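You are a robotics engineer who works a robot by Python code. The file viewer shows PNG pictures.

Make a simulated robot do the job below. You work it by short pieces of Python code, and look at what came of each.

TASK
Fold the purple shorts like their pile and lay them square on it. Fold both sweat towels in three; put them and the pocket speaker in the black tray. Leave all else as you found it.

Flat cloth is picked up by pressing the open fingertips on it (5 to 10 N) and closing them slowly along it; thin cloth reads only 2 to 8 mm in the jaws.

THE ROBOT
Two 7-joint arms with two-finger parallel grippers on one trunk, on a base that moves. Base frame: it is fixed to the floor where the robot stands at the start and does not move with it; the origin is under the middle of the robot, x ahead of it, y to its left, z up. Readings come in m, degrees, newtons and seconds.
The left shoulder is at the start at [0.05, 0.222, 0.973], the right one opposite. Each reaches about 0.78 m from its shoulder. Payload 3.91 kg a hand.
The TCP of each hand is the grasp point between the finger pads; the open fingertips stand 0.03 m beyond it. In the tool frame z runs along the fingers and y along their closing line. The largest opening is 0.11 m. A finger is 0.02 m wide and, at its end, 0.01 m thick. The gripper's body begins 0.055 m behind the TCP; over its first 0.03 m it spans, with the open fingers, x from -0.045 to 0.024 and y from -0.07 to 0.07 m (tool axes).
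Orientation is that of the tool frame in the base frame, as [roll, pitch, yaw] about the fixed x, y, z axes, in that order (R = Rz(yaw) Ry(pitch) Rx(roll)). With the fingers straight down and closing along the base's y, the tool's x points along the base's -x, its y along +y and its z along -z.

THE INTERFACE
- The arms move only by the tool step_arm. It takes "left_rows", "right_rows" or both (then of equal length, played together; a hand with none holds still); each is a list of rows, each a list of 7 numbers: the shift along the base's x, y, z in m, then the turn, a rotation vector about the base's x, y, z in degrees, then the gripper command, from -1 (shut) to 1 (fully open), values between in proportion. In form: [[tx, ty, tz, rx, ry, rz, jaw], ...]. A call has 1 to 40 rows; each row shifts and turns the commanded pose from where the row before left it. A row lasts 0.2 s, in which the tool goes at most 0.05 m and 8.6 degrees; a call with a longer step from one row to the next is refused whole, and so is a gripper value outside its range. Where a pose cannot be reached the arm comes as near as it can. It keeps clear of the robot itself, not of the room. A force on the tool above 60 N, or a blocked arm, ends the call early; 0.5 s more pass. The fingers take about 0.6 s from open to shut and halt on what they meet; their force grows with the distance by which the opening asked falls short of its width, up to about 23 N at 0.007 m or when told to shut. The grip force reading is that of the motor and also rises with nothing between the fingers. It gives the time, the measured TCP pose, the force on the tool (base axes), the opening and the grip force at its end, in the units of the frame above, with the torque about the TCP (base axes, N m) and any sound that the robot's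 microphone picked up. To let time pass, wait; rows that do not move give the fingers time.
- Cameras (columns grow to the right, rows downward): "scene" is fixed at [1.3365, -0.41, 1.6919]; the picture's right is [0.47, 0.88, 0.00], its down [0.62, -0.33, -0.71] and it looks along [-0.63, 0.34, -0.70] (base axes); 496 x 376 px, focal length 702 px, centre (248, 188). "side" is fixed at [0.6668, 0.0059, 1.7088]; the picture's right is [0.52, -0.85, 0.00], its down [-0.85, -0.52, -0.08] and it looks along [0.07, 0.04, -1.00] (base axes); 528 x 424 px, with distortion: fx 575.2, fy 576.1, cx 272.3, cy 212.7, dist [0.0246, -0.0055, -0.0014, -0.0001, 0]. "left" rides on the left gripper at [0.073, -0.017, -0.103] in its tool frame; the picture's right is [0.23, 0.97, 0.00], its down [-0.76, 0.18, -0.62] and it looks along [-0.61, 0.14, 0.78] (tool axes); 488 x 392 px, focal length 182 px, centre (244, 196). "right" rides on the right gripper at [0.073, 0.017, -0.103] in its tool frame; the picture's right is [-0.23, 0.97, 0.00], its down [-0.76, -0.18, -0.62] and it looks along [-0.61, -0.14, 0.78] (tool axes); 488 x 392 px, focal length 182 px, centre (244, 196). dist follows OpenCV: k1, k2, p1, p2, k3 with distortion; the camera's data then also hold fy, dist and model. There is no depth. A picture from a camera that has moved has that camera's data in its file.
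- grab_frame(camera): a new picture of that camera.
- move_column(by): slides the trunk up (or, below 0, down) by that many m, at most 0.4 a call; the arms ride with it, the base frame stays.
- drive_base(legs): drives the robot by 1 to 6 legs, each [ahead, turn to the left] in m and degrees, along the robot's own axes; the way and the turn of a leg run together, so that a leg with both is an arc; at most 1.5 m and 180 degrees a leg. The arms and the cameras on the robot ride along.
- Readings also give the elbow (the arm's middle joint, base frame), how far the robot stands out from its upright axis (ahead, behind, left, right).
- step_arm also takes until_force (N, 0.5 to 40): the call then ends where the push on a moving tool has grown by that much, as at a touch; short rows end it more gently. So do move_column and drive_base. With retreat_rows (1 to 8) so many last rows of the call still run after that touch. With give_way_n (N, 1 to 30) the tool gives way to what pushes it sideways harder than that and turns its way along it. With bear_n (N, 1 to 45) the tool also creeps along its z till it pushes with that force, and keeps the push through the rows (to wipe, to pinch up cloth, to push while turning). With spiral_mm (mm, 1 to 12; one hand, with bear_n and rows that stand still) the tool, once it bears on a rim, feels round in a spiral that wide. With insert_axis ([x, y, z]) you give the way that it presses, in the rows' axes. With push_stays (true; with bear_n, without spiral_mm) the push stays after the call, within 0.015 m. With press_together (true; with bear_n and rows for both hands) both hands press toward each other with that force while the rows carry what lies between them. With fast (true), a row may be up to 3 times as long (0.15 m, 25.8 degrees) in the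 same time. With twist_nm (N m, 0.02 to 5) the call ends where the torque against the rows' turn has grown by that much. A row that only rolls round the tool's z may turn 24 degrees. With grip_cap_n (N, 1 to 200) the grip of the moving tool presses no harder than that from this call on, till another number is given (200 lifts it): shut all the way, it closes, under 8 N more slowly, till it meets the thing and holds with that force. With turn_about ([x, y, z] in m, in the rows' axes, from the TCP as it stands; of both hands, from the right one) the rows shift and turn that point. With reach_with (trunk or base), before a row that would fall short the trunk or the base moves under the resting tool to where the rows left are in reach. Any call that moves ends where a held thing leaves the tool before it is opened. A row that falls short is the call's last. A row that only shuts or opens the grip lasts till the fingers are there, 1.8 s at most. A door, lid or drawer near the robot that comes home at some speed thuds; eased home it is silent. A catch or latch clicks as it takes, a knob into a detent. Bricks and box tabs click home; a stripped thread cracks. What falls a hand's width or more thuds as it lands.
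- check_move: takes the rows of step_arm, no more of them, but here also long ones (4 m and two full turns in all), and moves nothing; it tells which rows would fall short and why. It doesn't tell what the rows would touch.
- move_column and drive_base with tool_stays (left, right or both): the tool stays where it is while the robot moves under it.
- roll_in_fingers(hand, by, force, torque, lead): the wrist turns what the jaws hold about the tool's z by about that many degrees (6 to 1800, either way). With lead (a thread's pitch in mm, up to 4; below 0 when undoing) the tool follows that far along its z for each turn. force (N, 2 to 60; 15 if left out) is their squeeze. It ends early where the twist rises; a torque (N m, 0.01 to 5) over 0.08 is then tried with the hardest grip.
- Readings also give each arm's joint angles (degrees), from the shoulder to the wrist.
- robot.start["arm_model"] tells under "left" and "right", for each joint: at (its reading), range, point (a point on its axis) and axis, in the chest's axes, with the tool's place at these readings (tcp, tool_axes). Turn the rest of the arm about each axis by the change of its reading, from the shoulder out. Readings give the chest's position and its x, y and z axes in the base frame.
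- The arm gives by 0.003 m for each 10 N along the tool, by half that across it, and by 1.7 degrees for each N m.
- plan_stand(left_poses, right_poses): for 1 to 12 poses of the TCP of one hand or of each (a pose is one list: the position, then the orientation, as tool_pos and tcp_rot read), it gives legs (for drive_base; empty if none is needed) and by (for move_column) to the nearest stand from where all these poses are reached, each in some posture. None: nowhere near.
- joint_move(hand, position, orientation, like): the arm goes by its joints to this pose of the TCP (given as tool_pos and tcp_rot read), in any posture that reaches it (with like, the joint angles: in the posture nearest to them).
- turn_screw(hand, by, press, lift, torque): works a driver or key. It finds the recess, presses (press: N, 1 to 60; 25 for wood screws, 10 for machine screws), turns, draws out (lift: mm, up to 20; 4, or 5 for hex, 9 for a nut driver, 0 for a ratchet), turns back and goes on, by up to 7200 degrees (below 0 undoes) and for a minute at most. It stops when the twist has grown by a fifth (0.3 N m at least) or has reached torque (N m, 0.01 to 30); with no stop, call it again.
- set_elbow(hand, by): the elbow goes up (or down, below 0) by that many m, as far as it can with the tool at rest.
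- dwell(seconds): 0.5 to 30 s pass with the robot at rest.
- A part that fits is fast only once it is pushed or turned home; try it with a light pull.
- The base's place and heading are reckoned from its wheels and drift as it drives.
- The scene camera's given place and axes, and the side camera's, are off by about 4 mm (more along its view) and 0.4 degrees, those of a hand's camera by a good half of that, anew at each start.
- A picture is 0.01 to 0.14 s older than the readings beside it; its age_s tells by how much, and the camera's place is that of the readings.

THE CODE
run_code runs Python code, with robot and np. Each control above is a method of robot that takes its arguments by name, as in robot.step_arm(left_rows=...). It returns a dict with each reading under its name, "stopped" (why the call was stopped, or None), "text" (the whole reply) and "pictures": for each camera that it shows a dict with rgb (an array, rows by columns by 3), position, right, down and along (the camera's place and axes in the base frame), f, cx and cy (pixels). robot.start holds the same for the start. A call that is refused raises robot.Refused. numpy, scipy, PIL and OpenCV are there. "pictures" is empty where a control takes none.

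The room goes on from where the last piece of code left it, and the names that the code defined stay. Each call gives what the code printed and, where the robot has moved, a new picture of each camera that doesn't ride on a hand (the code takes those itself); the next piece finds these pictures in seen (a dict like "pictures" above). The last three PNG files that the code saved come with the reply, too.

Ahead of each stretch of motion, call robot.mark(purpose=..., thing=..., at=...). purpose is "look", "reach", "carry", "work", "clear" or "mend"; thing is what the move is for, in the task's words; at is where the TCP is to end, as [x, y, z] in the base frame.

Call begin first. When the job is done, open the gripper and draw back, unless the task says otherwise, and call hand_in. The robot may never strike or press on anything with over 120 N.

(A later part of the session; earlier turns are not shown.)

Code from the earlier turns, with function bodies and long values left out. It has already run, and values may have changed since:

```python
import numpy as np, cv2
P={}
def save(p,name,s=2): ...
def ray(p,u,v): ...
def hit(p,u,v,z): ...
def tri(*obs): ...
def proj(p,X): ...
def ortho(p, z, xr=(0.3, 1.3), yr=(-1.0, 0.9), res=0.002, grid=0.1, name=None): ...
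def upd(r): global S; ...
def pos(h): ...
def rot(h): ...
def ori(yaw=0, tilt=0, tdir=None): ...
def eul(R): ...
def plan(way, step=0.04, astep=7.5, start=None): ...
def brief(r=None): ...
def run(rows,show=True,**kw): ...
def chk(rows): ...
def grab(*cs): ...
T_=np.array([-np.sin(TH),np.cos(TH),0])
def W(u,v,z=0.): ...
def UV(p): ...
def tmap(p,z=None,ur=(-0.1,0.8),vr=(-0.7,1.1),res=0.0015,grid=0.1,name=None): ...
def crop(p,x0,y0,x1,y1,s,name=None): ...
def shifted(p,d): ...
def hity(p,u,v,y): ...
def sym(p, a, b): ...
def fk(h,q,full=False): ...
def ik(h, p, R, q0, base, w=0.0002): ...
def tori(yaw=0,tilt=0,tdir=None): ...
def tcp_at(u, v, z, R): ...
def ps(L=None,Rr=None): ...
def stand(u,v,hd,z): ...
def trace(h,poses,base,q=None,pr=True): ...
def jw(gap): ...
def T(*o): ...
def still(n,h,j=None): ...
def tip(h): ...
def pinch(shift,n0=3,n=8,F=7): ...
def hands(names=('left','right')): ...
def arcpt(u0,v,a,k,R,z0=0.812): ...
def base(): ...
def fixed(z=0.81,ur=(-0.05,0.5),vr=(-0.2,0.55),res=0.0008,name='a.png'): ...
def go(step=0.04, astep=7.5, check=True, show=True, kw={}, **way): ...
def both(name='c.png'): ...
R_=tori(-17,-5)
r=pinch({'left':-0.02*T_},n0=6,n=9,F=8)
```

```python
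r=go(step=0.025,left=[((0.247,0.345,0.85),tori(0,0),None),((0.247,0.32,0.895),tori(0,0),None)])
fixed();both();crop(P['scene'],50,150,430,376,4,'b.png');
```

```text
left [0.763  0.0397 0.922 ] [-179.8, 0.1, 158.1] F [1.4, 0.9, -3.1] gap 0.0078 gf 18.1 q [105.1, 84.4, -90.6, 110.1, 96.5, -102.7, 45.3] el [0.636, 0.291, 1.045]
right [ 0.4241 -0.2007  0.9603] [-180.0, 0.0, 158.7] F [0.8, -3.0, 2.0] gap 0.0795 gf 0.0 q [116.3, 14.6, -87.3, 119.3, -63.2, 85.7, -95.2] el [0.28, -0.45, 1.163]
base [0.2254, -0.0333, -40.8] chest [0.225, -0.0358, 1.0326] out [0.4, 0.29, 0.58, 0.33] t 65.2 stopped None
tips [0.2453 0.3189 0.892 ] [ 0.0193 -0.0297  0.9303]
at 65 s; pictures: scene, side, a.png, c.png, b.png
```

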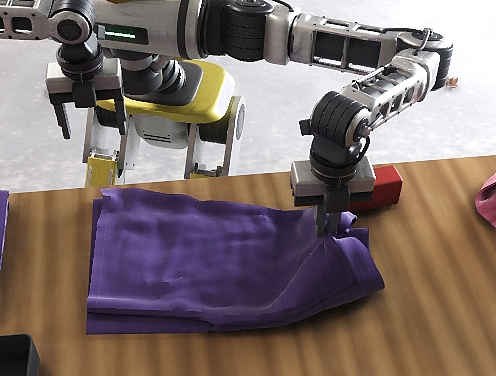

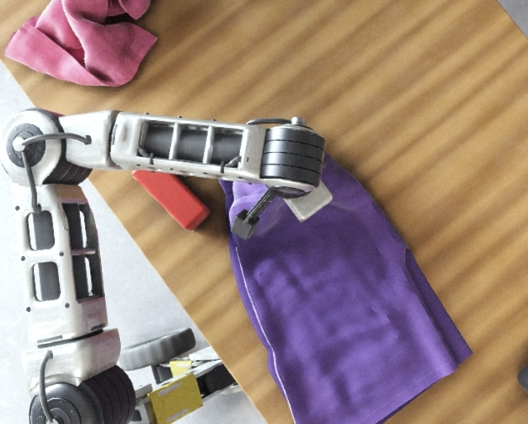

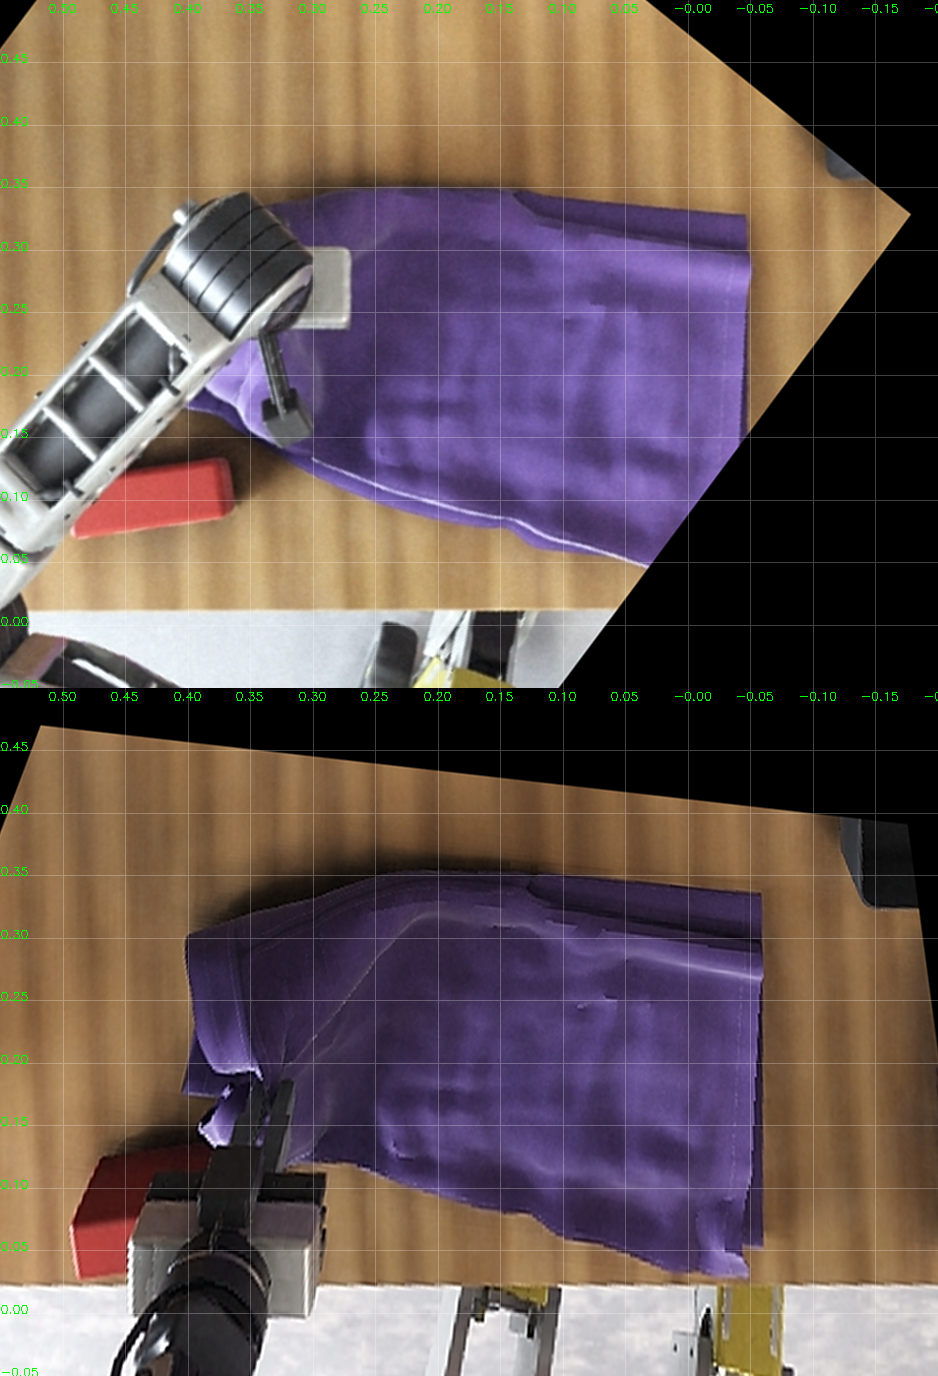

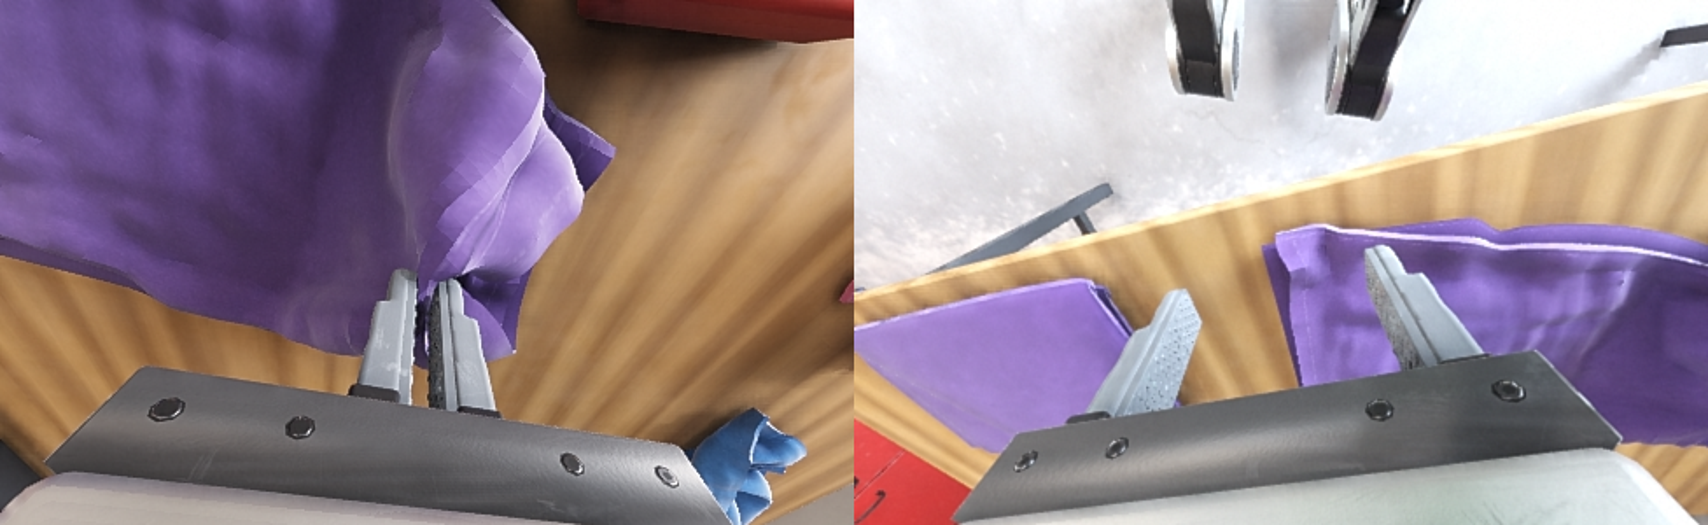

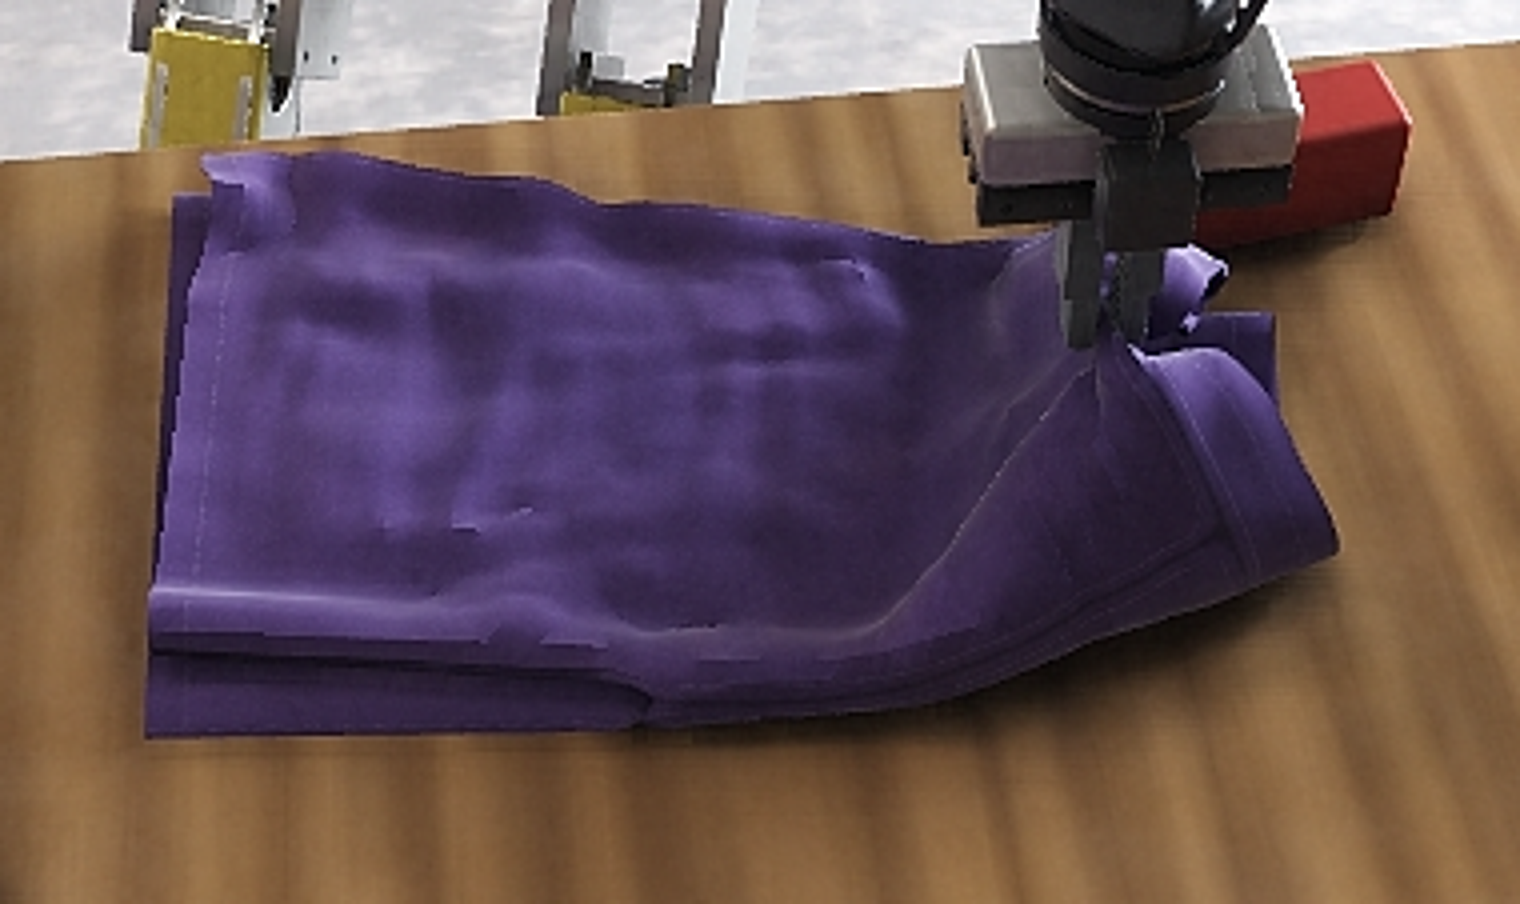

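```python
robot.mark(purpose='mend',thing='purple shorts',at=W(0.247,0.40,0.86).tolist())
r=go(step=0.025,left=[((0.247,0.347,0.852),None,None),((0.249,0.360,0.822),None,None),((0.249,0.360,0.811),None,None),((0.249,0.388,0.811),None,jw(0.06),6),((0.249,0.405,0.85),tori(0,6,-90),jw(0.065))])
fixed();both();crop(P['scene'],50,150,430,376,4,'b.png');
```

```text
left [0.8003 0.1211 0.8798] [-173.5, -0.2, 158.3] F [0.0, -1.2, 0.3] gap 0.0653 gf 0.0 q [97.9, 95.8, -90.5, 100.7, 96.6, -95.0, 24.8] el [0.596, 0.332, 1.031]
right [ 0.4241 -0.2008  0.9601] [-180.0, 0.0, 158.6] F [0.9, -3.2, 1.7] gap 0.0795 gf 0.1 q [116.3, 14.6, -87.3, 119.3, -63.2, 85.7, -95.2] el [0.28, -0.45, 1.163]
base [0.2254, -0.0334, -40.8] chest [0.225, -0.0359, 1.0326] out [0.38, 0.29, 0.57, 0.33] t 68.3 stopped None
tips [0.2497 0.405  0.85  ] [ 0.0193 -0.0298  0.9301]
at 68 s; pictures: scene, side, a.png, c.png, b.png
```

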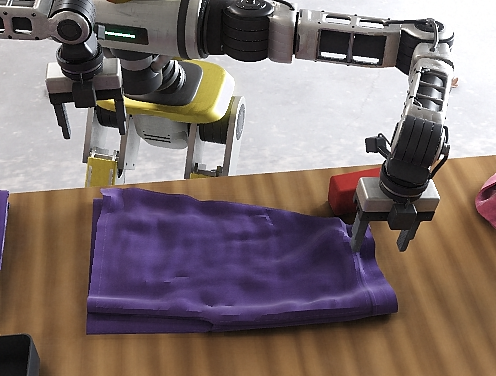

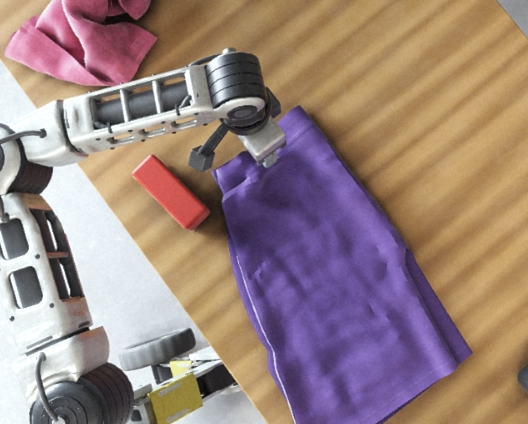

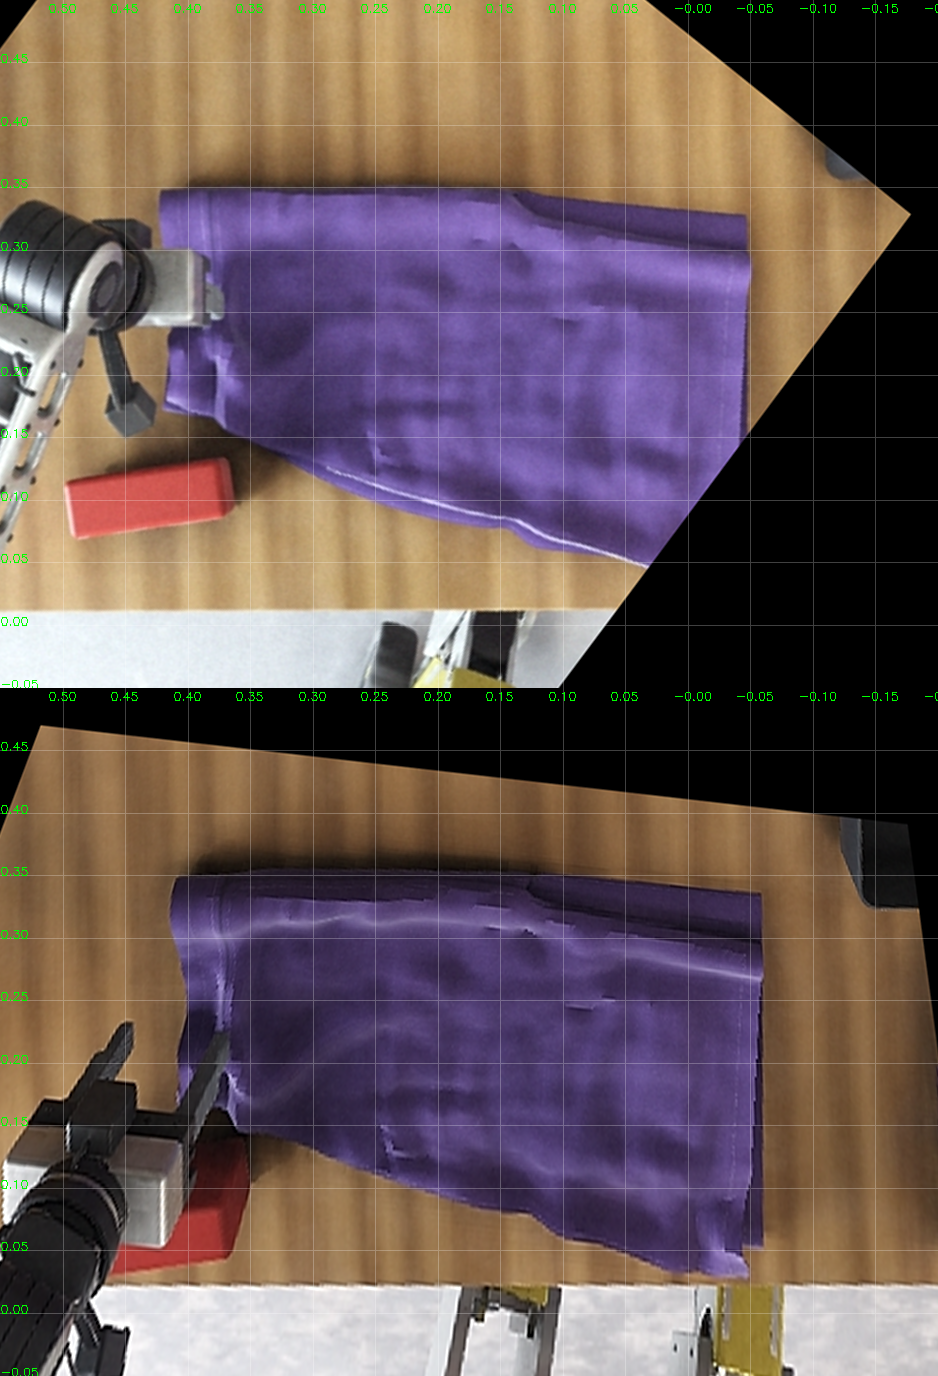

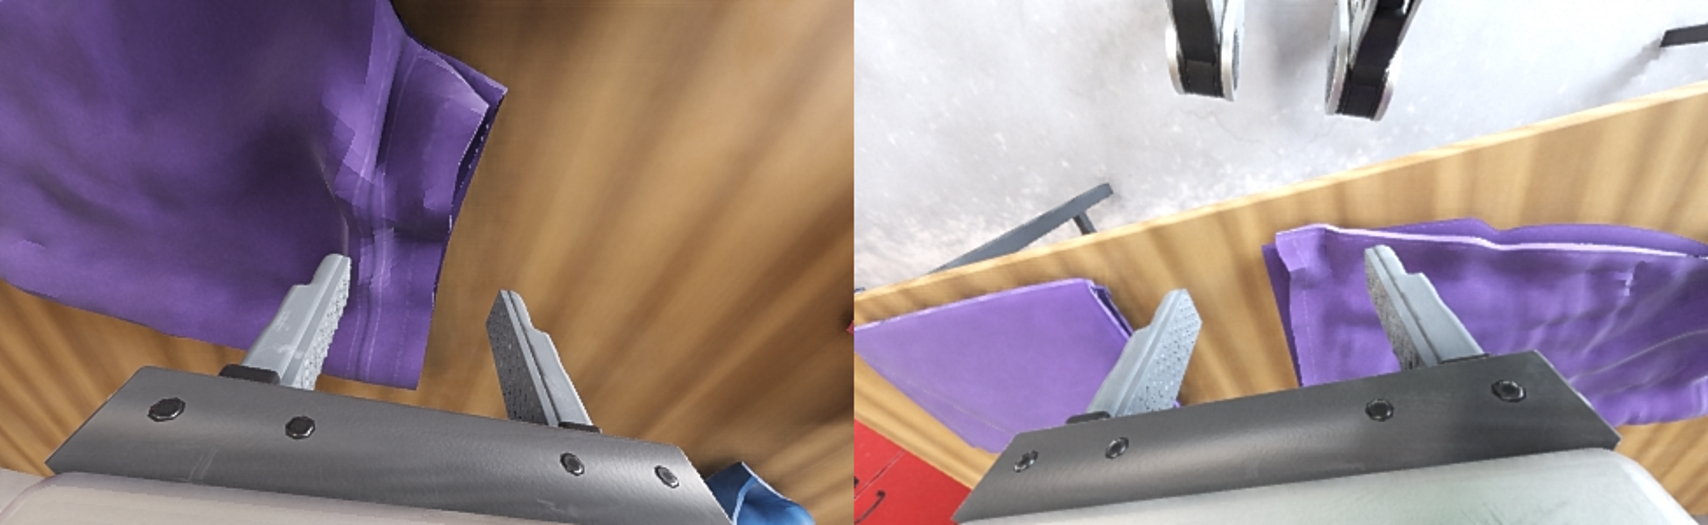

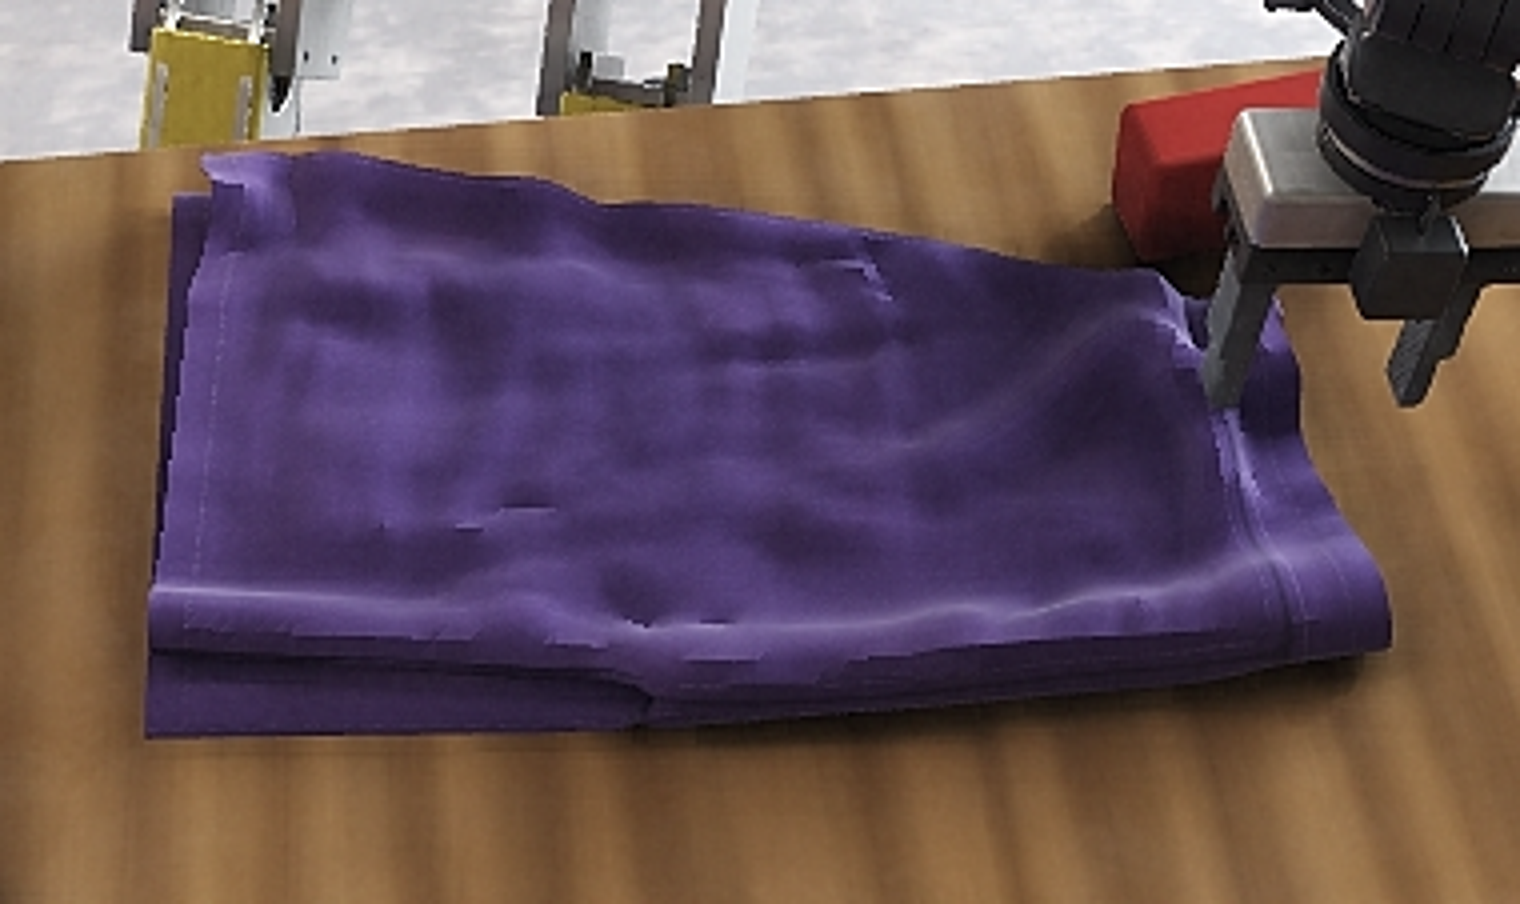

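```python
def edge_rows(h,R_of_t,inward,w0,hB,share=1.0,n=10,w1=0.010):
    # closing rows; the outer finger stays on the table; inward = base-frame unit vector from the outer to the inner finger
    rows=[];tt=lambda w:np.degrees(np.arcsin(min(0.3,hB/(w+0.014))))
    def tcp(w):
        t=tt(w);R=R_of_t(t)
        tp=inward*share*(w0-w)/2+np.array([0,0,(w/2+0.007)*np.sin(np.radians(t))])
        return tp-0.03*R.apply([0,0,1.]),R
    p0,Ra=tcp(w0)
    for k in range(1,n+1):
        w=w0+(w1-w0)*k/n;p,R=tcp(w)
        rows.append([*map(float,p-p0),*map(float,(R*Ra.inv()).as_rotvec(degrees=True)),float(jw(w))]);p0,Ra=p,R
    return rows+still(2,h,-1)
w0=0.07;t0=np.degrees(np.arcsin(0.007/(w0+0.014)))
r=go(left=[((0.238,0.385,0.83),tori(0,t0,-90),jw(w0)),((0.238,0.385,0.811),None,None,2)])
robot.mark(purpose='work',thing='purple shorts',at=W(0.24,-0.03,0.87).tolist())
r=run({'left':still(5,'left')},bear_n=9,insert_axis=[0,0,-1]);print(tip('left'));both('b.png')
r=run({'left':edge_rows('left',lambda t:tori(0,t,-90),-T_,w0,0.007,share=0.8)},bear_n=9,insert_axis=[0,0,-1]);print(tip('left'))
both()
```

```text
left [0.7816 0.1062 0.84  ] [-175.3, -0.1, 158.3] F [0.8, -1.1, 1.5] gap 0.0702 gf 0.1 q [93.6, 96.4, -93.9, 107.1, 93.6, -87.5, 29.8] el [0.593, 0.334, 1.03]
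right [ 0.424  -0.2007  0.9602] [-180.0, 0.0, 158.6] F [0.9, -3.1, 1.7] gap 0.0795 gf 0.1 q [116.3, 14.6, -87.3, 119.3, -63.2, 85.7, -95.2] el [0.28, -0.45, 1.163]
base [0.2254, -0.0333, -40.8] chest [0.225, -0.0358, 1.0326] out [0.38, 0.29, 0.57, 0.33] t 69.2 stopped None
tips [0.2379 0.3852 0.8101] [ 0.0192 -0.0297  0.9302]
left [0.7812 0.1063 0.8335] [-175.5, 0.1, 158.3] F [-1.2, -0.6, 9.3] gap 0.0699 gf 0.1 q [92.7, 96.4, -94.5, 107.2, 93.1, -86.1, 29.7] el [0.593, 0.334, 1.031]
right [ 0.4234 -0.2009  0.9604] [-180.0, 0.0, 158.6] F [0.3, -3.9, 1.5] gap 0.0795 gf 0.0 q [116.3, 14.6, -87.3, 119.3, -63.3, 85.6, -95.2] el [0.28, -0.45, 1.163]
base [0.2254, -0.0333, -40.8] chest [0.2242, -0.036, 1.0328] out [0.38, 0.29, 0.57, 0.33] t 70.4 stopped None
[0.2376 0.3853 0.8036]
left [0.7753 0.0902 0.8329] [-163.4, 0.4, 158.6] F [0.7, 3.0, 9.8] gap 0.0078 gf 13.0 q [92.1, 98.2, -95.3, 104.8, 103.9, -79.6, 24.2] el [0.585, 0.339, 1.03]
right [ 0.4234 -0.2008  0.9603] [-180.0, 0.0, 158.6] F [0.4, -3.2, 2.1] gap 0.0795 gf 0.1 q [116.3, 14.6, -87.3, 119.3, -63.3, 85.6, -95.2] el [0.28, -0.45, 1.163]
base [0.2254, -0.0334, -40.8] chest [0.2242, -0.0358, 1.0326] out [0.38, 0.29, 0.57, 0.33] t 73.2 stopped None
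[0.2383 0.3619 0.8042]
at 73 s; pictures: scene, side, b.png, c.png
```

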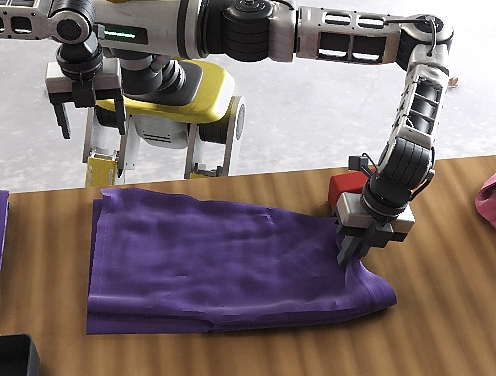

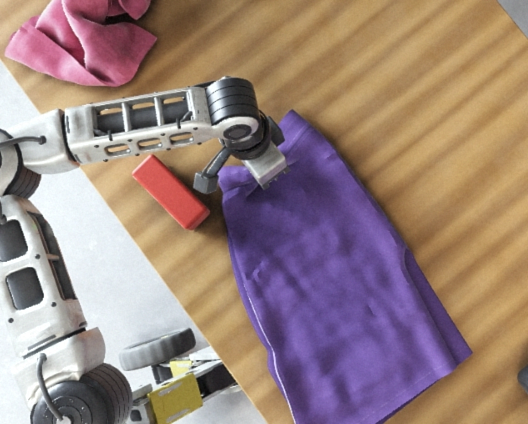

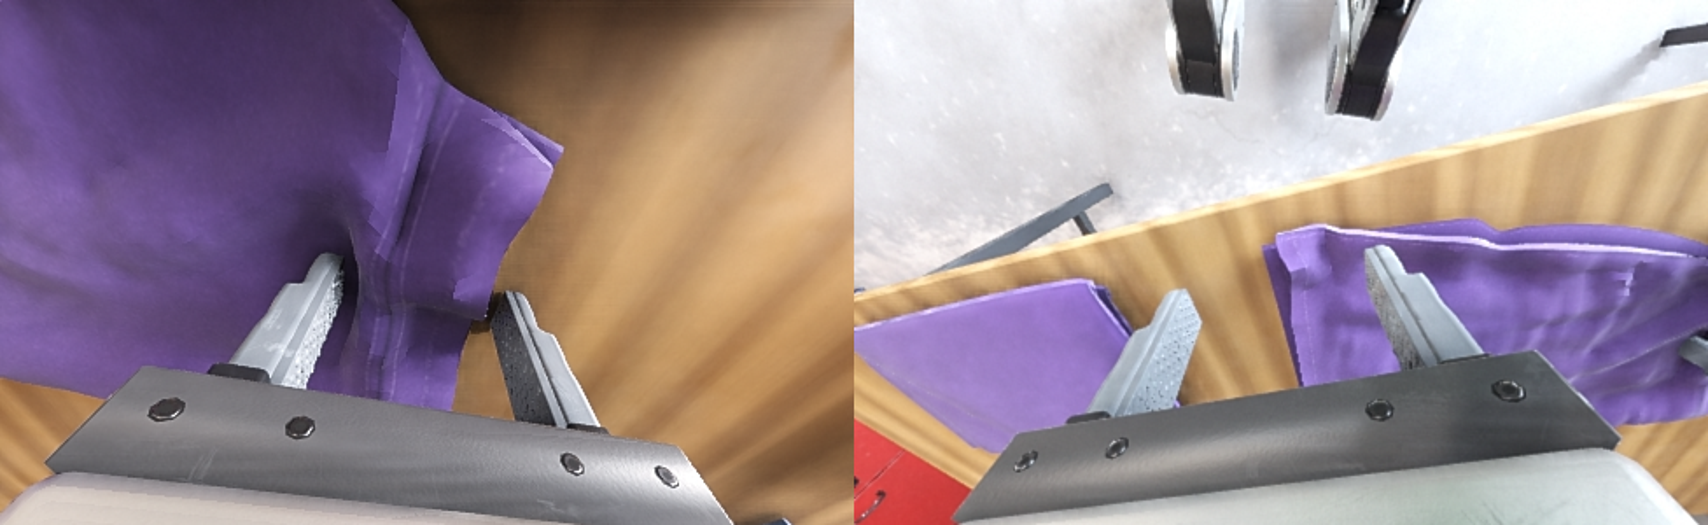

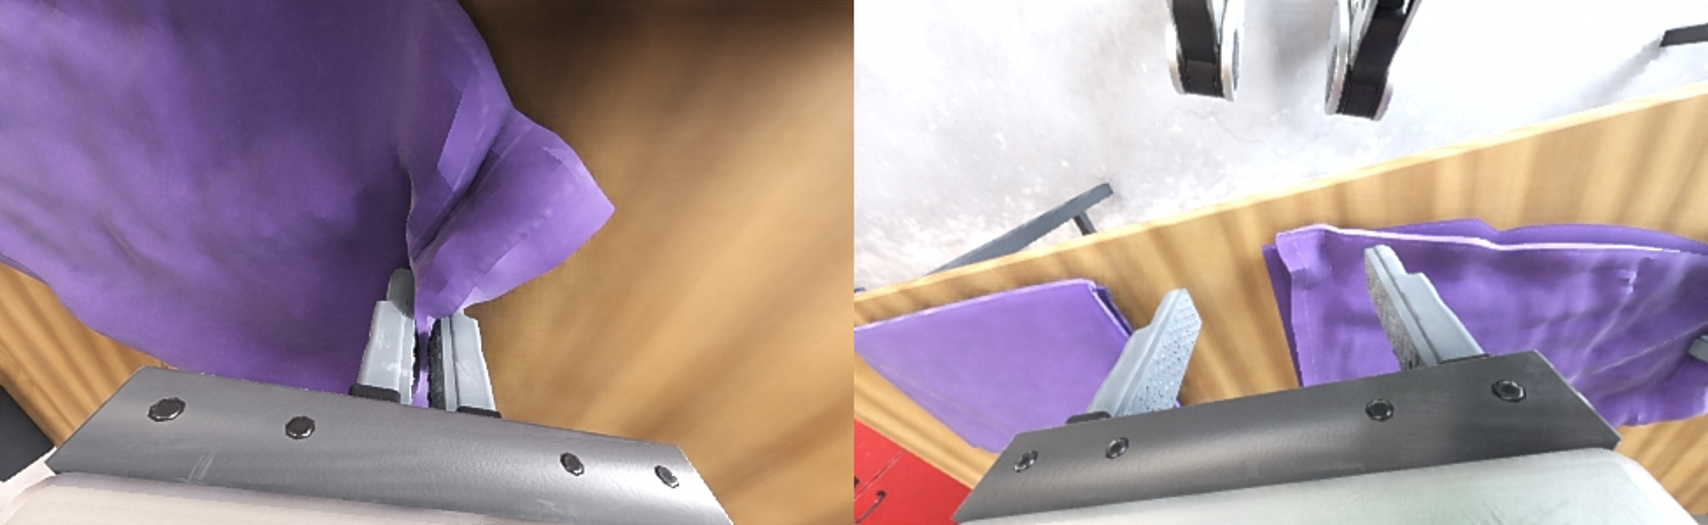

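```python
r=go(step=0.025,left=[(None,None,-1,1),((0.238,0.350,0.85),tori(0,12,-90),None),((0.238,0.32,0.90),tori(0,6,-90),None)])
fixed();both();crop(P['scene'],50,150,430,376,4,'b.png');
```

```text
left [0.757  0.0456 0.9256] [-173.9, -0.3, 158.3] F [0.5, -0.4, -2.7] gap 0.0075 gf 12.7 q [97.9, 88.0, -82.1, 110.1, 100.7, -100.8, 43.2] el [0.624, 0.305, 1.039]
right [ 0.424  -0.2007  0.9603] [-180.0, 0.0, 158.7] F [0.4, -2.5, 1.0] gap 0.0795 gf 0.0 q [116.3, 14.6, -87.3, 119.3, -63.2, 85.7, -95.2] el [0.28, -0.45, 1.163]
base [0.2254, -0.0333, -40.8] chest [0.225, -0.0359, 1.0326] out [0.4, 0.29, 0.58, 0.33] t 75.0 stopped None
tips [0.2373 0.3191 0.8958] [ 0.0192 -0.0297  0.9303]
at 75 s; pictures: scene, side, a.png, c.png, b.png
```

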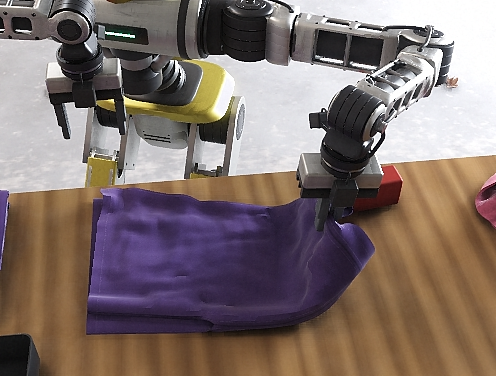

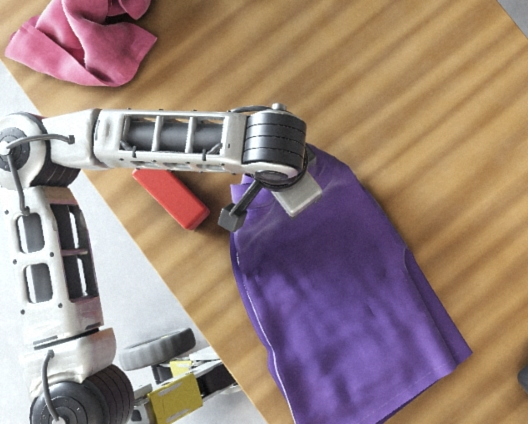

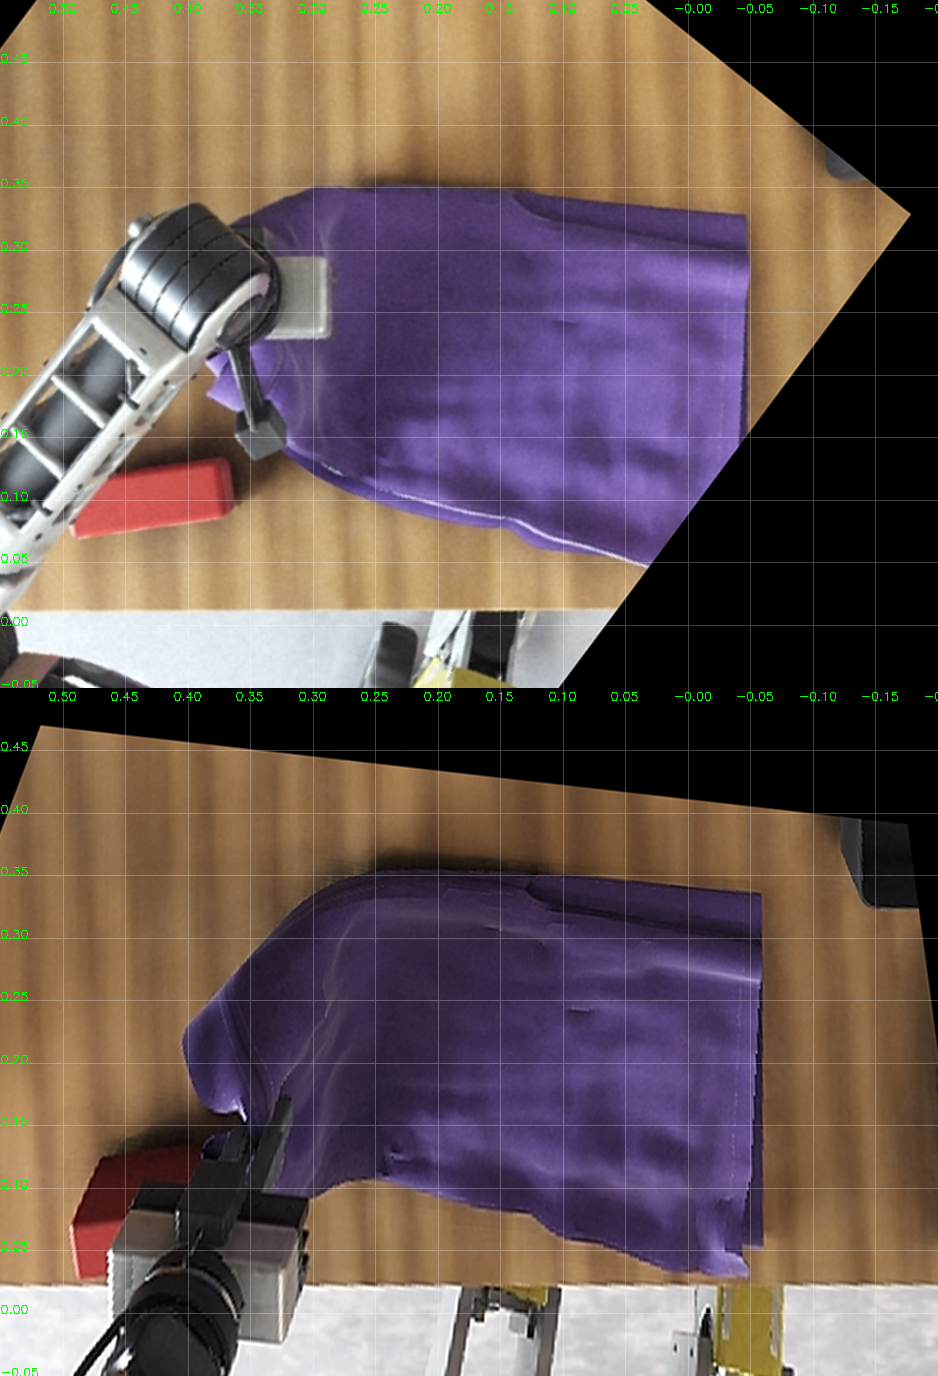

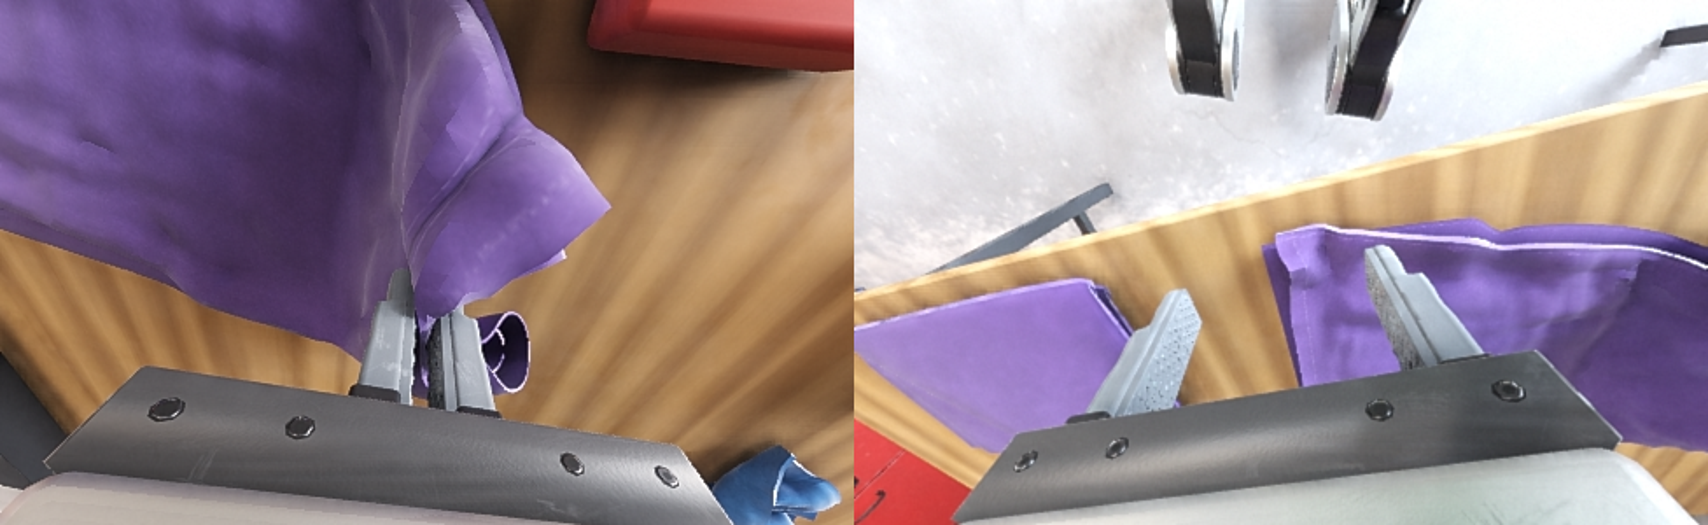

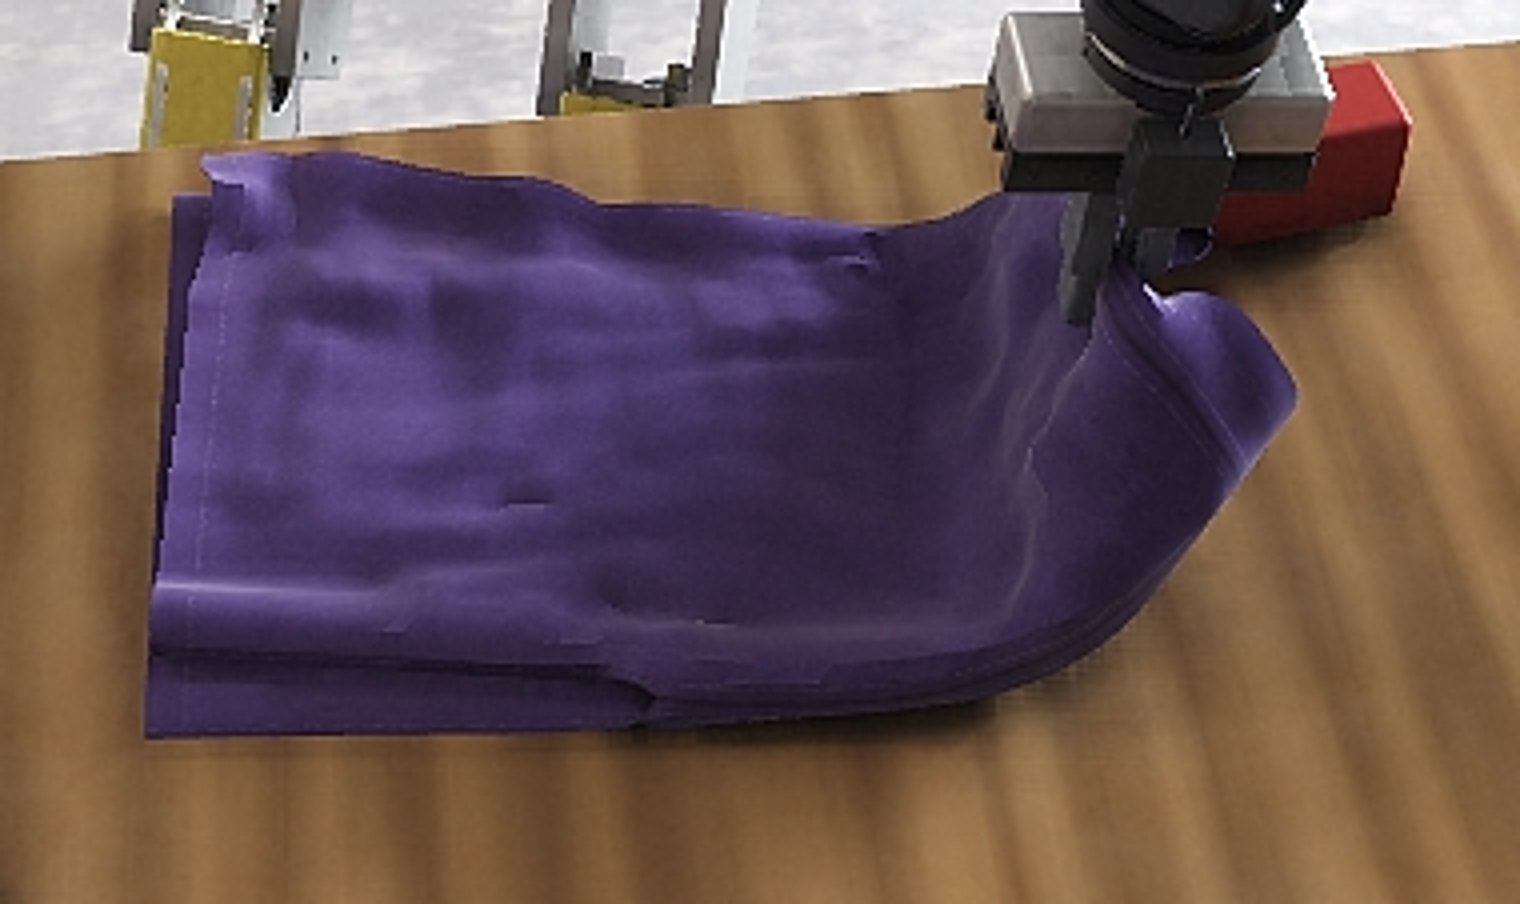

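```python
def tv(t): return tori(0,t,90)
r=go(step=0.035,left=[((0.238,0.275,0.945),tv(0),None),((0.238,0.215,0.975),tv(10),None),((0.238,0.15,0.982),tv(20),None),((0.238,0.085,0.962),tv(30),None),((0.238,0.03,0.92),tv(39),None),((0.238,-0.005,0.875),tv(45),None)],
     right=[((0.02,-0.10,0.935),None,None),((0.01,-0.17,0.94),None,None),((0.0,-0.24,0.945),tori(10,0),None),((0.0,-0.30,0.95),tori(20,0),None),((0.0,-0.30,0.95),None,None),((0.0,-0.30,0.95),None,None)])
if r: fixed(vr=(-0.3,0.45));both();crop(P['scene'],0,150,380,376,4,'b.png')
```

```text
left [ 0.6287 -0.2779  0.8955] [135.2, -0.2, 158.3] F [-1.9, 0.7, 0.4] gap 0.0075 gf 12.7 q [108.9, -7.8, -125.9, 58.5, 114.9, -113.3, 71.8] el [0.584, -0.127, 1.115]
right [ 0.3064 -0.4447  0.9802] [179.7, 0.0, 178.0] F [0.2, -2.8, -0.1] gap 0.0795 gf 0.1 q [112.0, 66.3, -85.1, 123.2, -67.9, 105.6, -158.5] el [0.041, -0.52, 1.085]
base [0.2254, -0.0333, -40.8] chest [0.225, -0.0359, 1.0318] out [0.56, 0.29, 0.29, 0.55] t 79.2 stopped None
tips [ 0.2378 -0.0046  0.8742] [ 0.0001 -0.2997  0.9502]
at 79 s; pictures: scene, side, a.png, c.png, b.png
```

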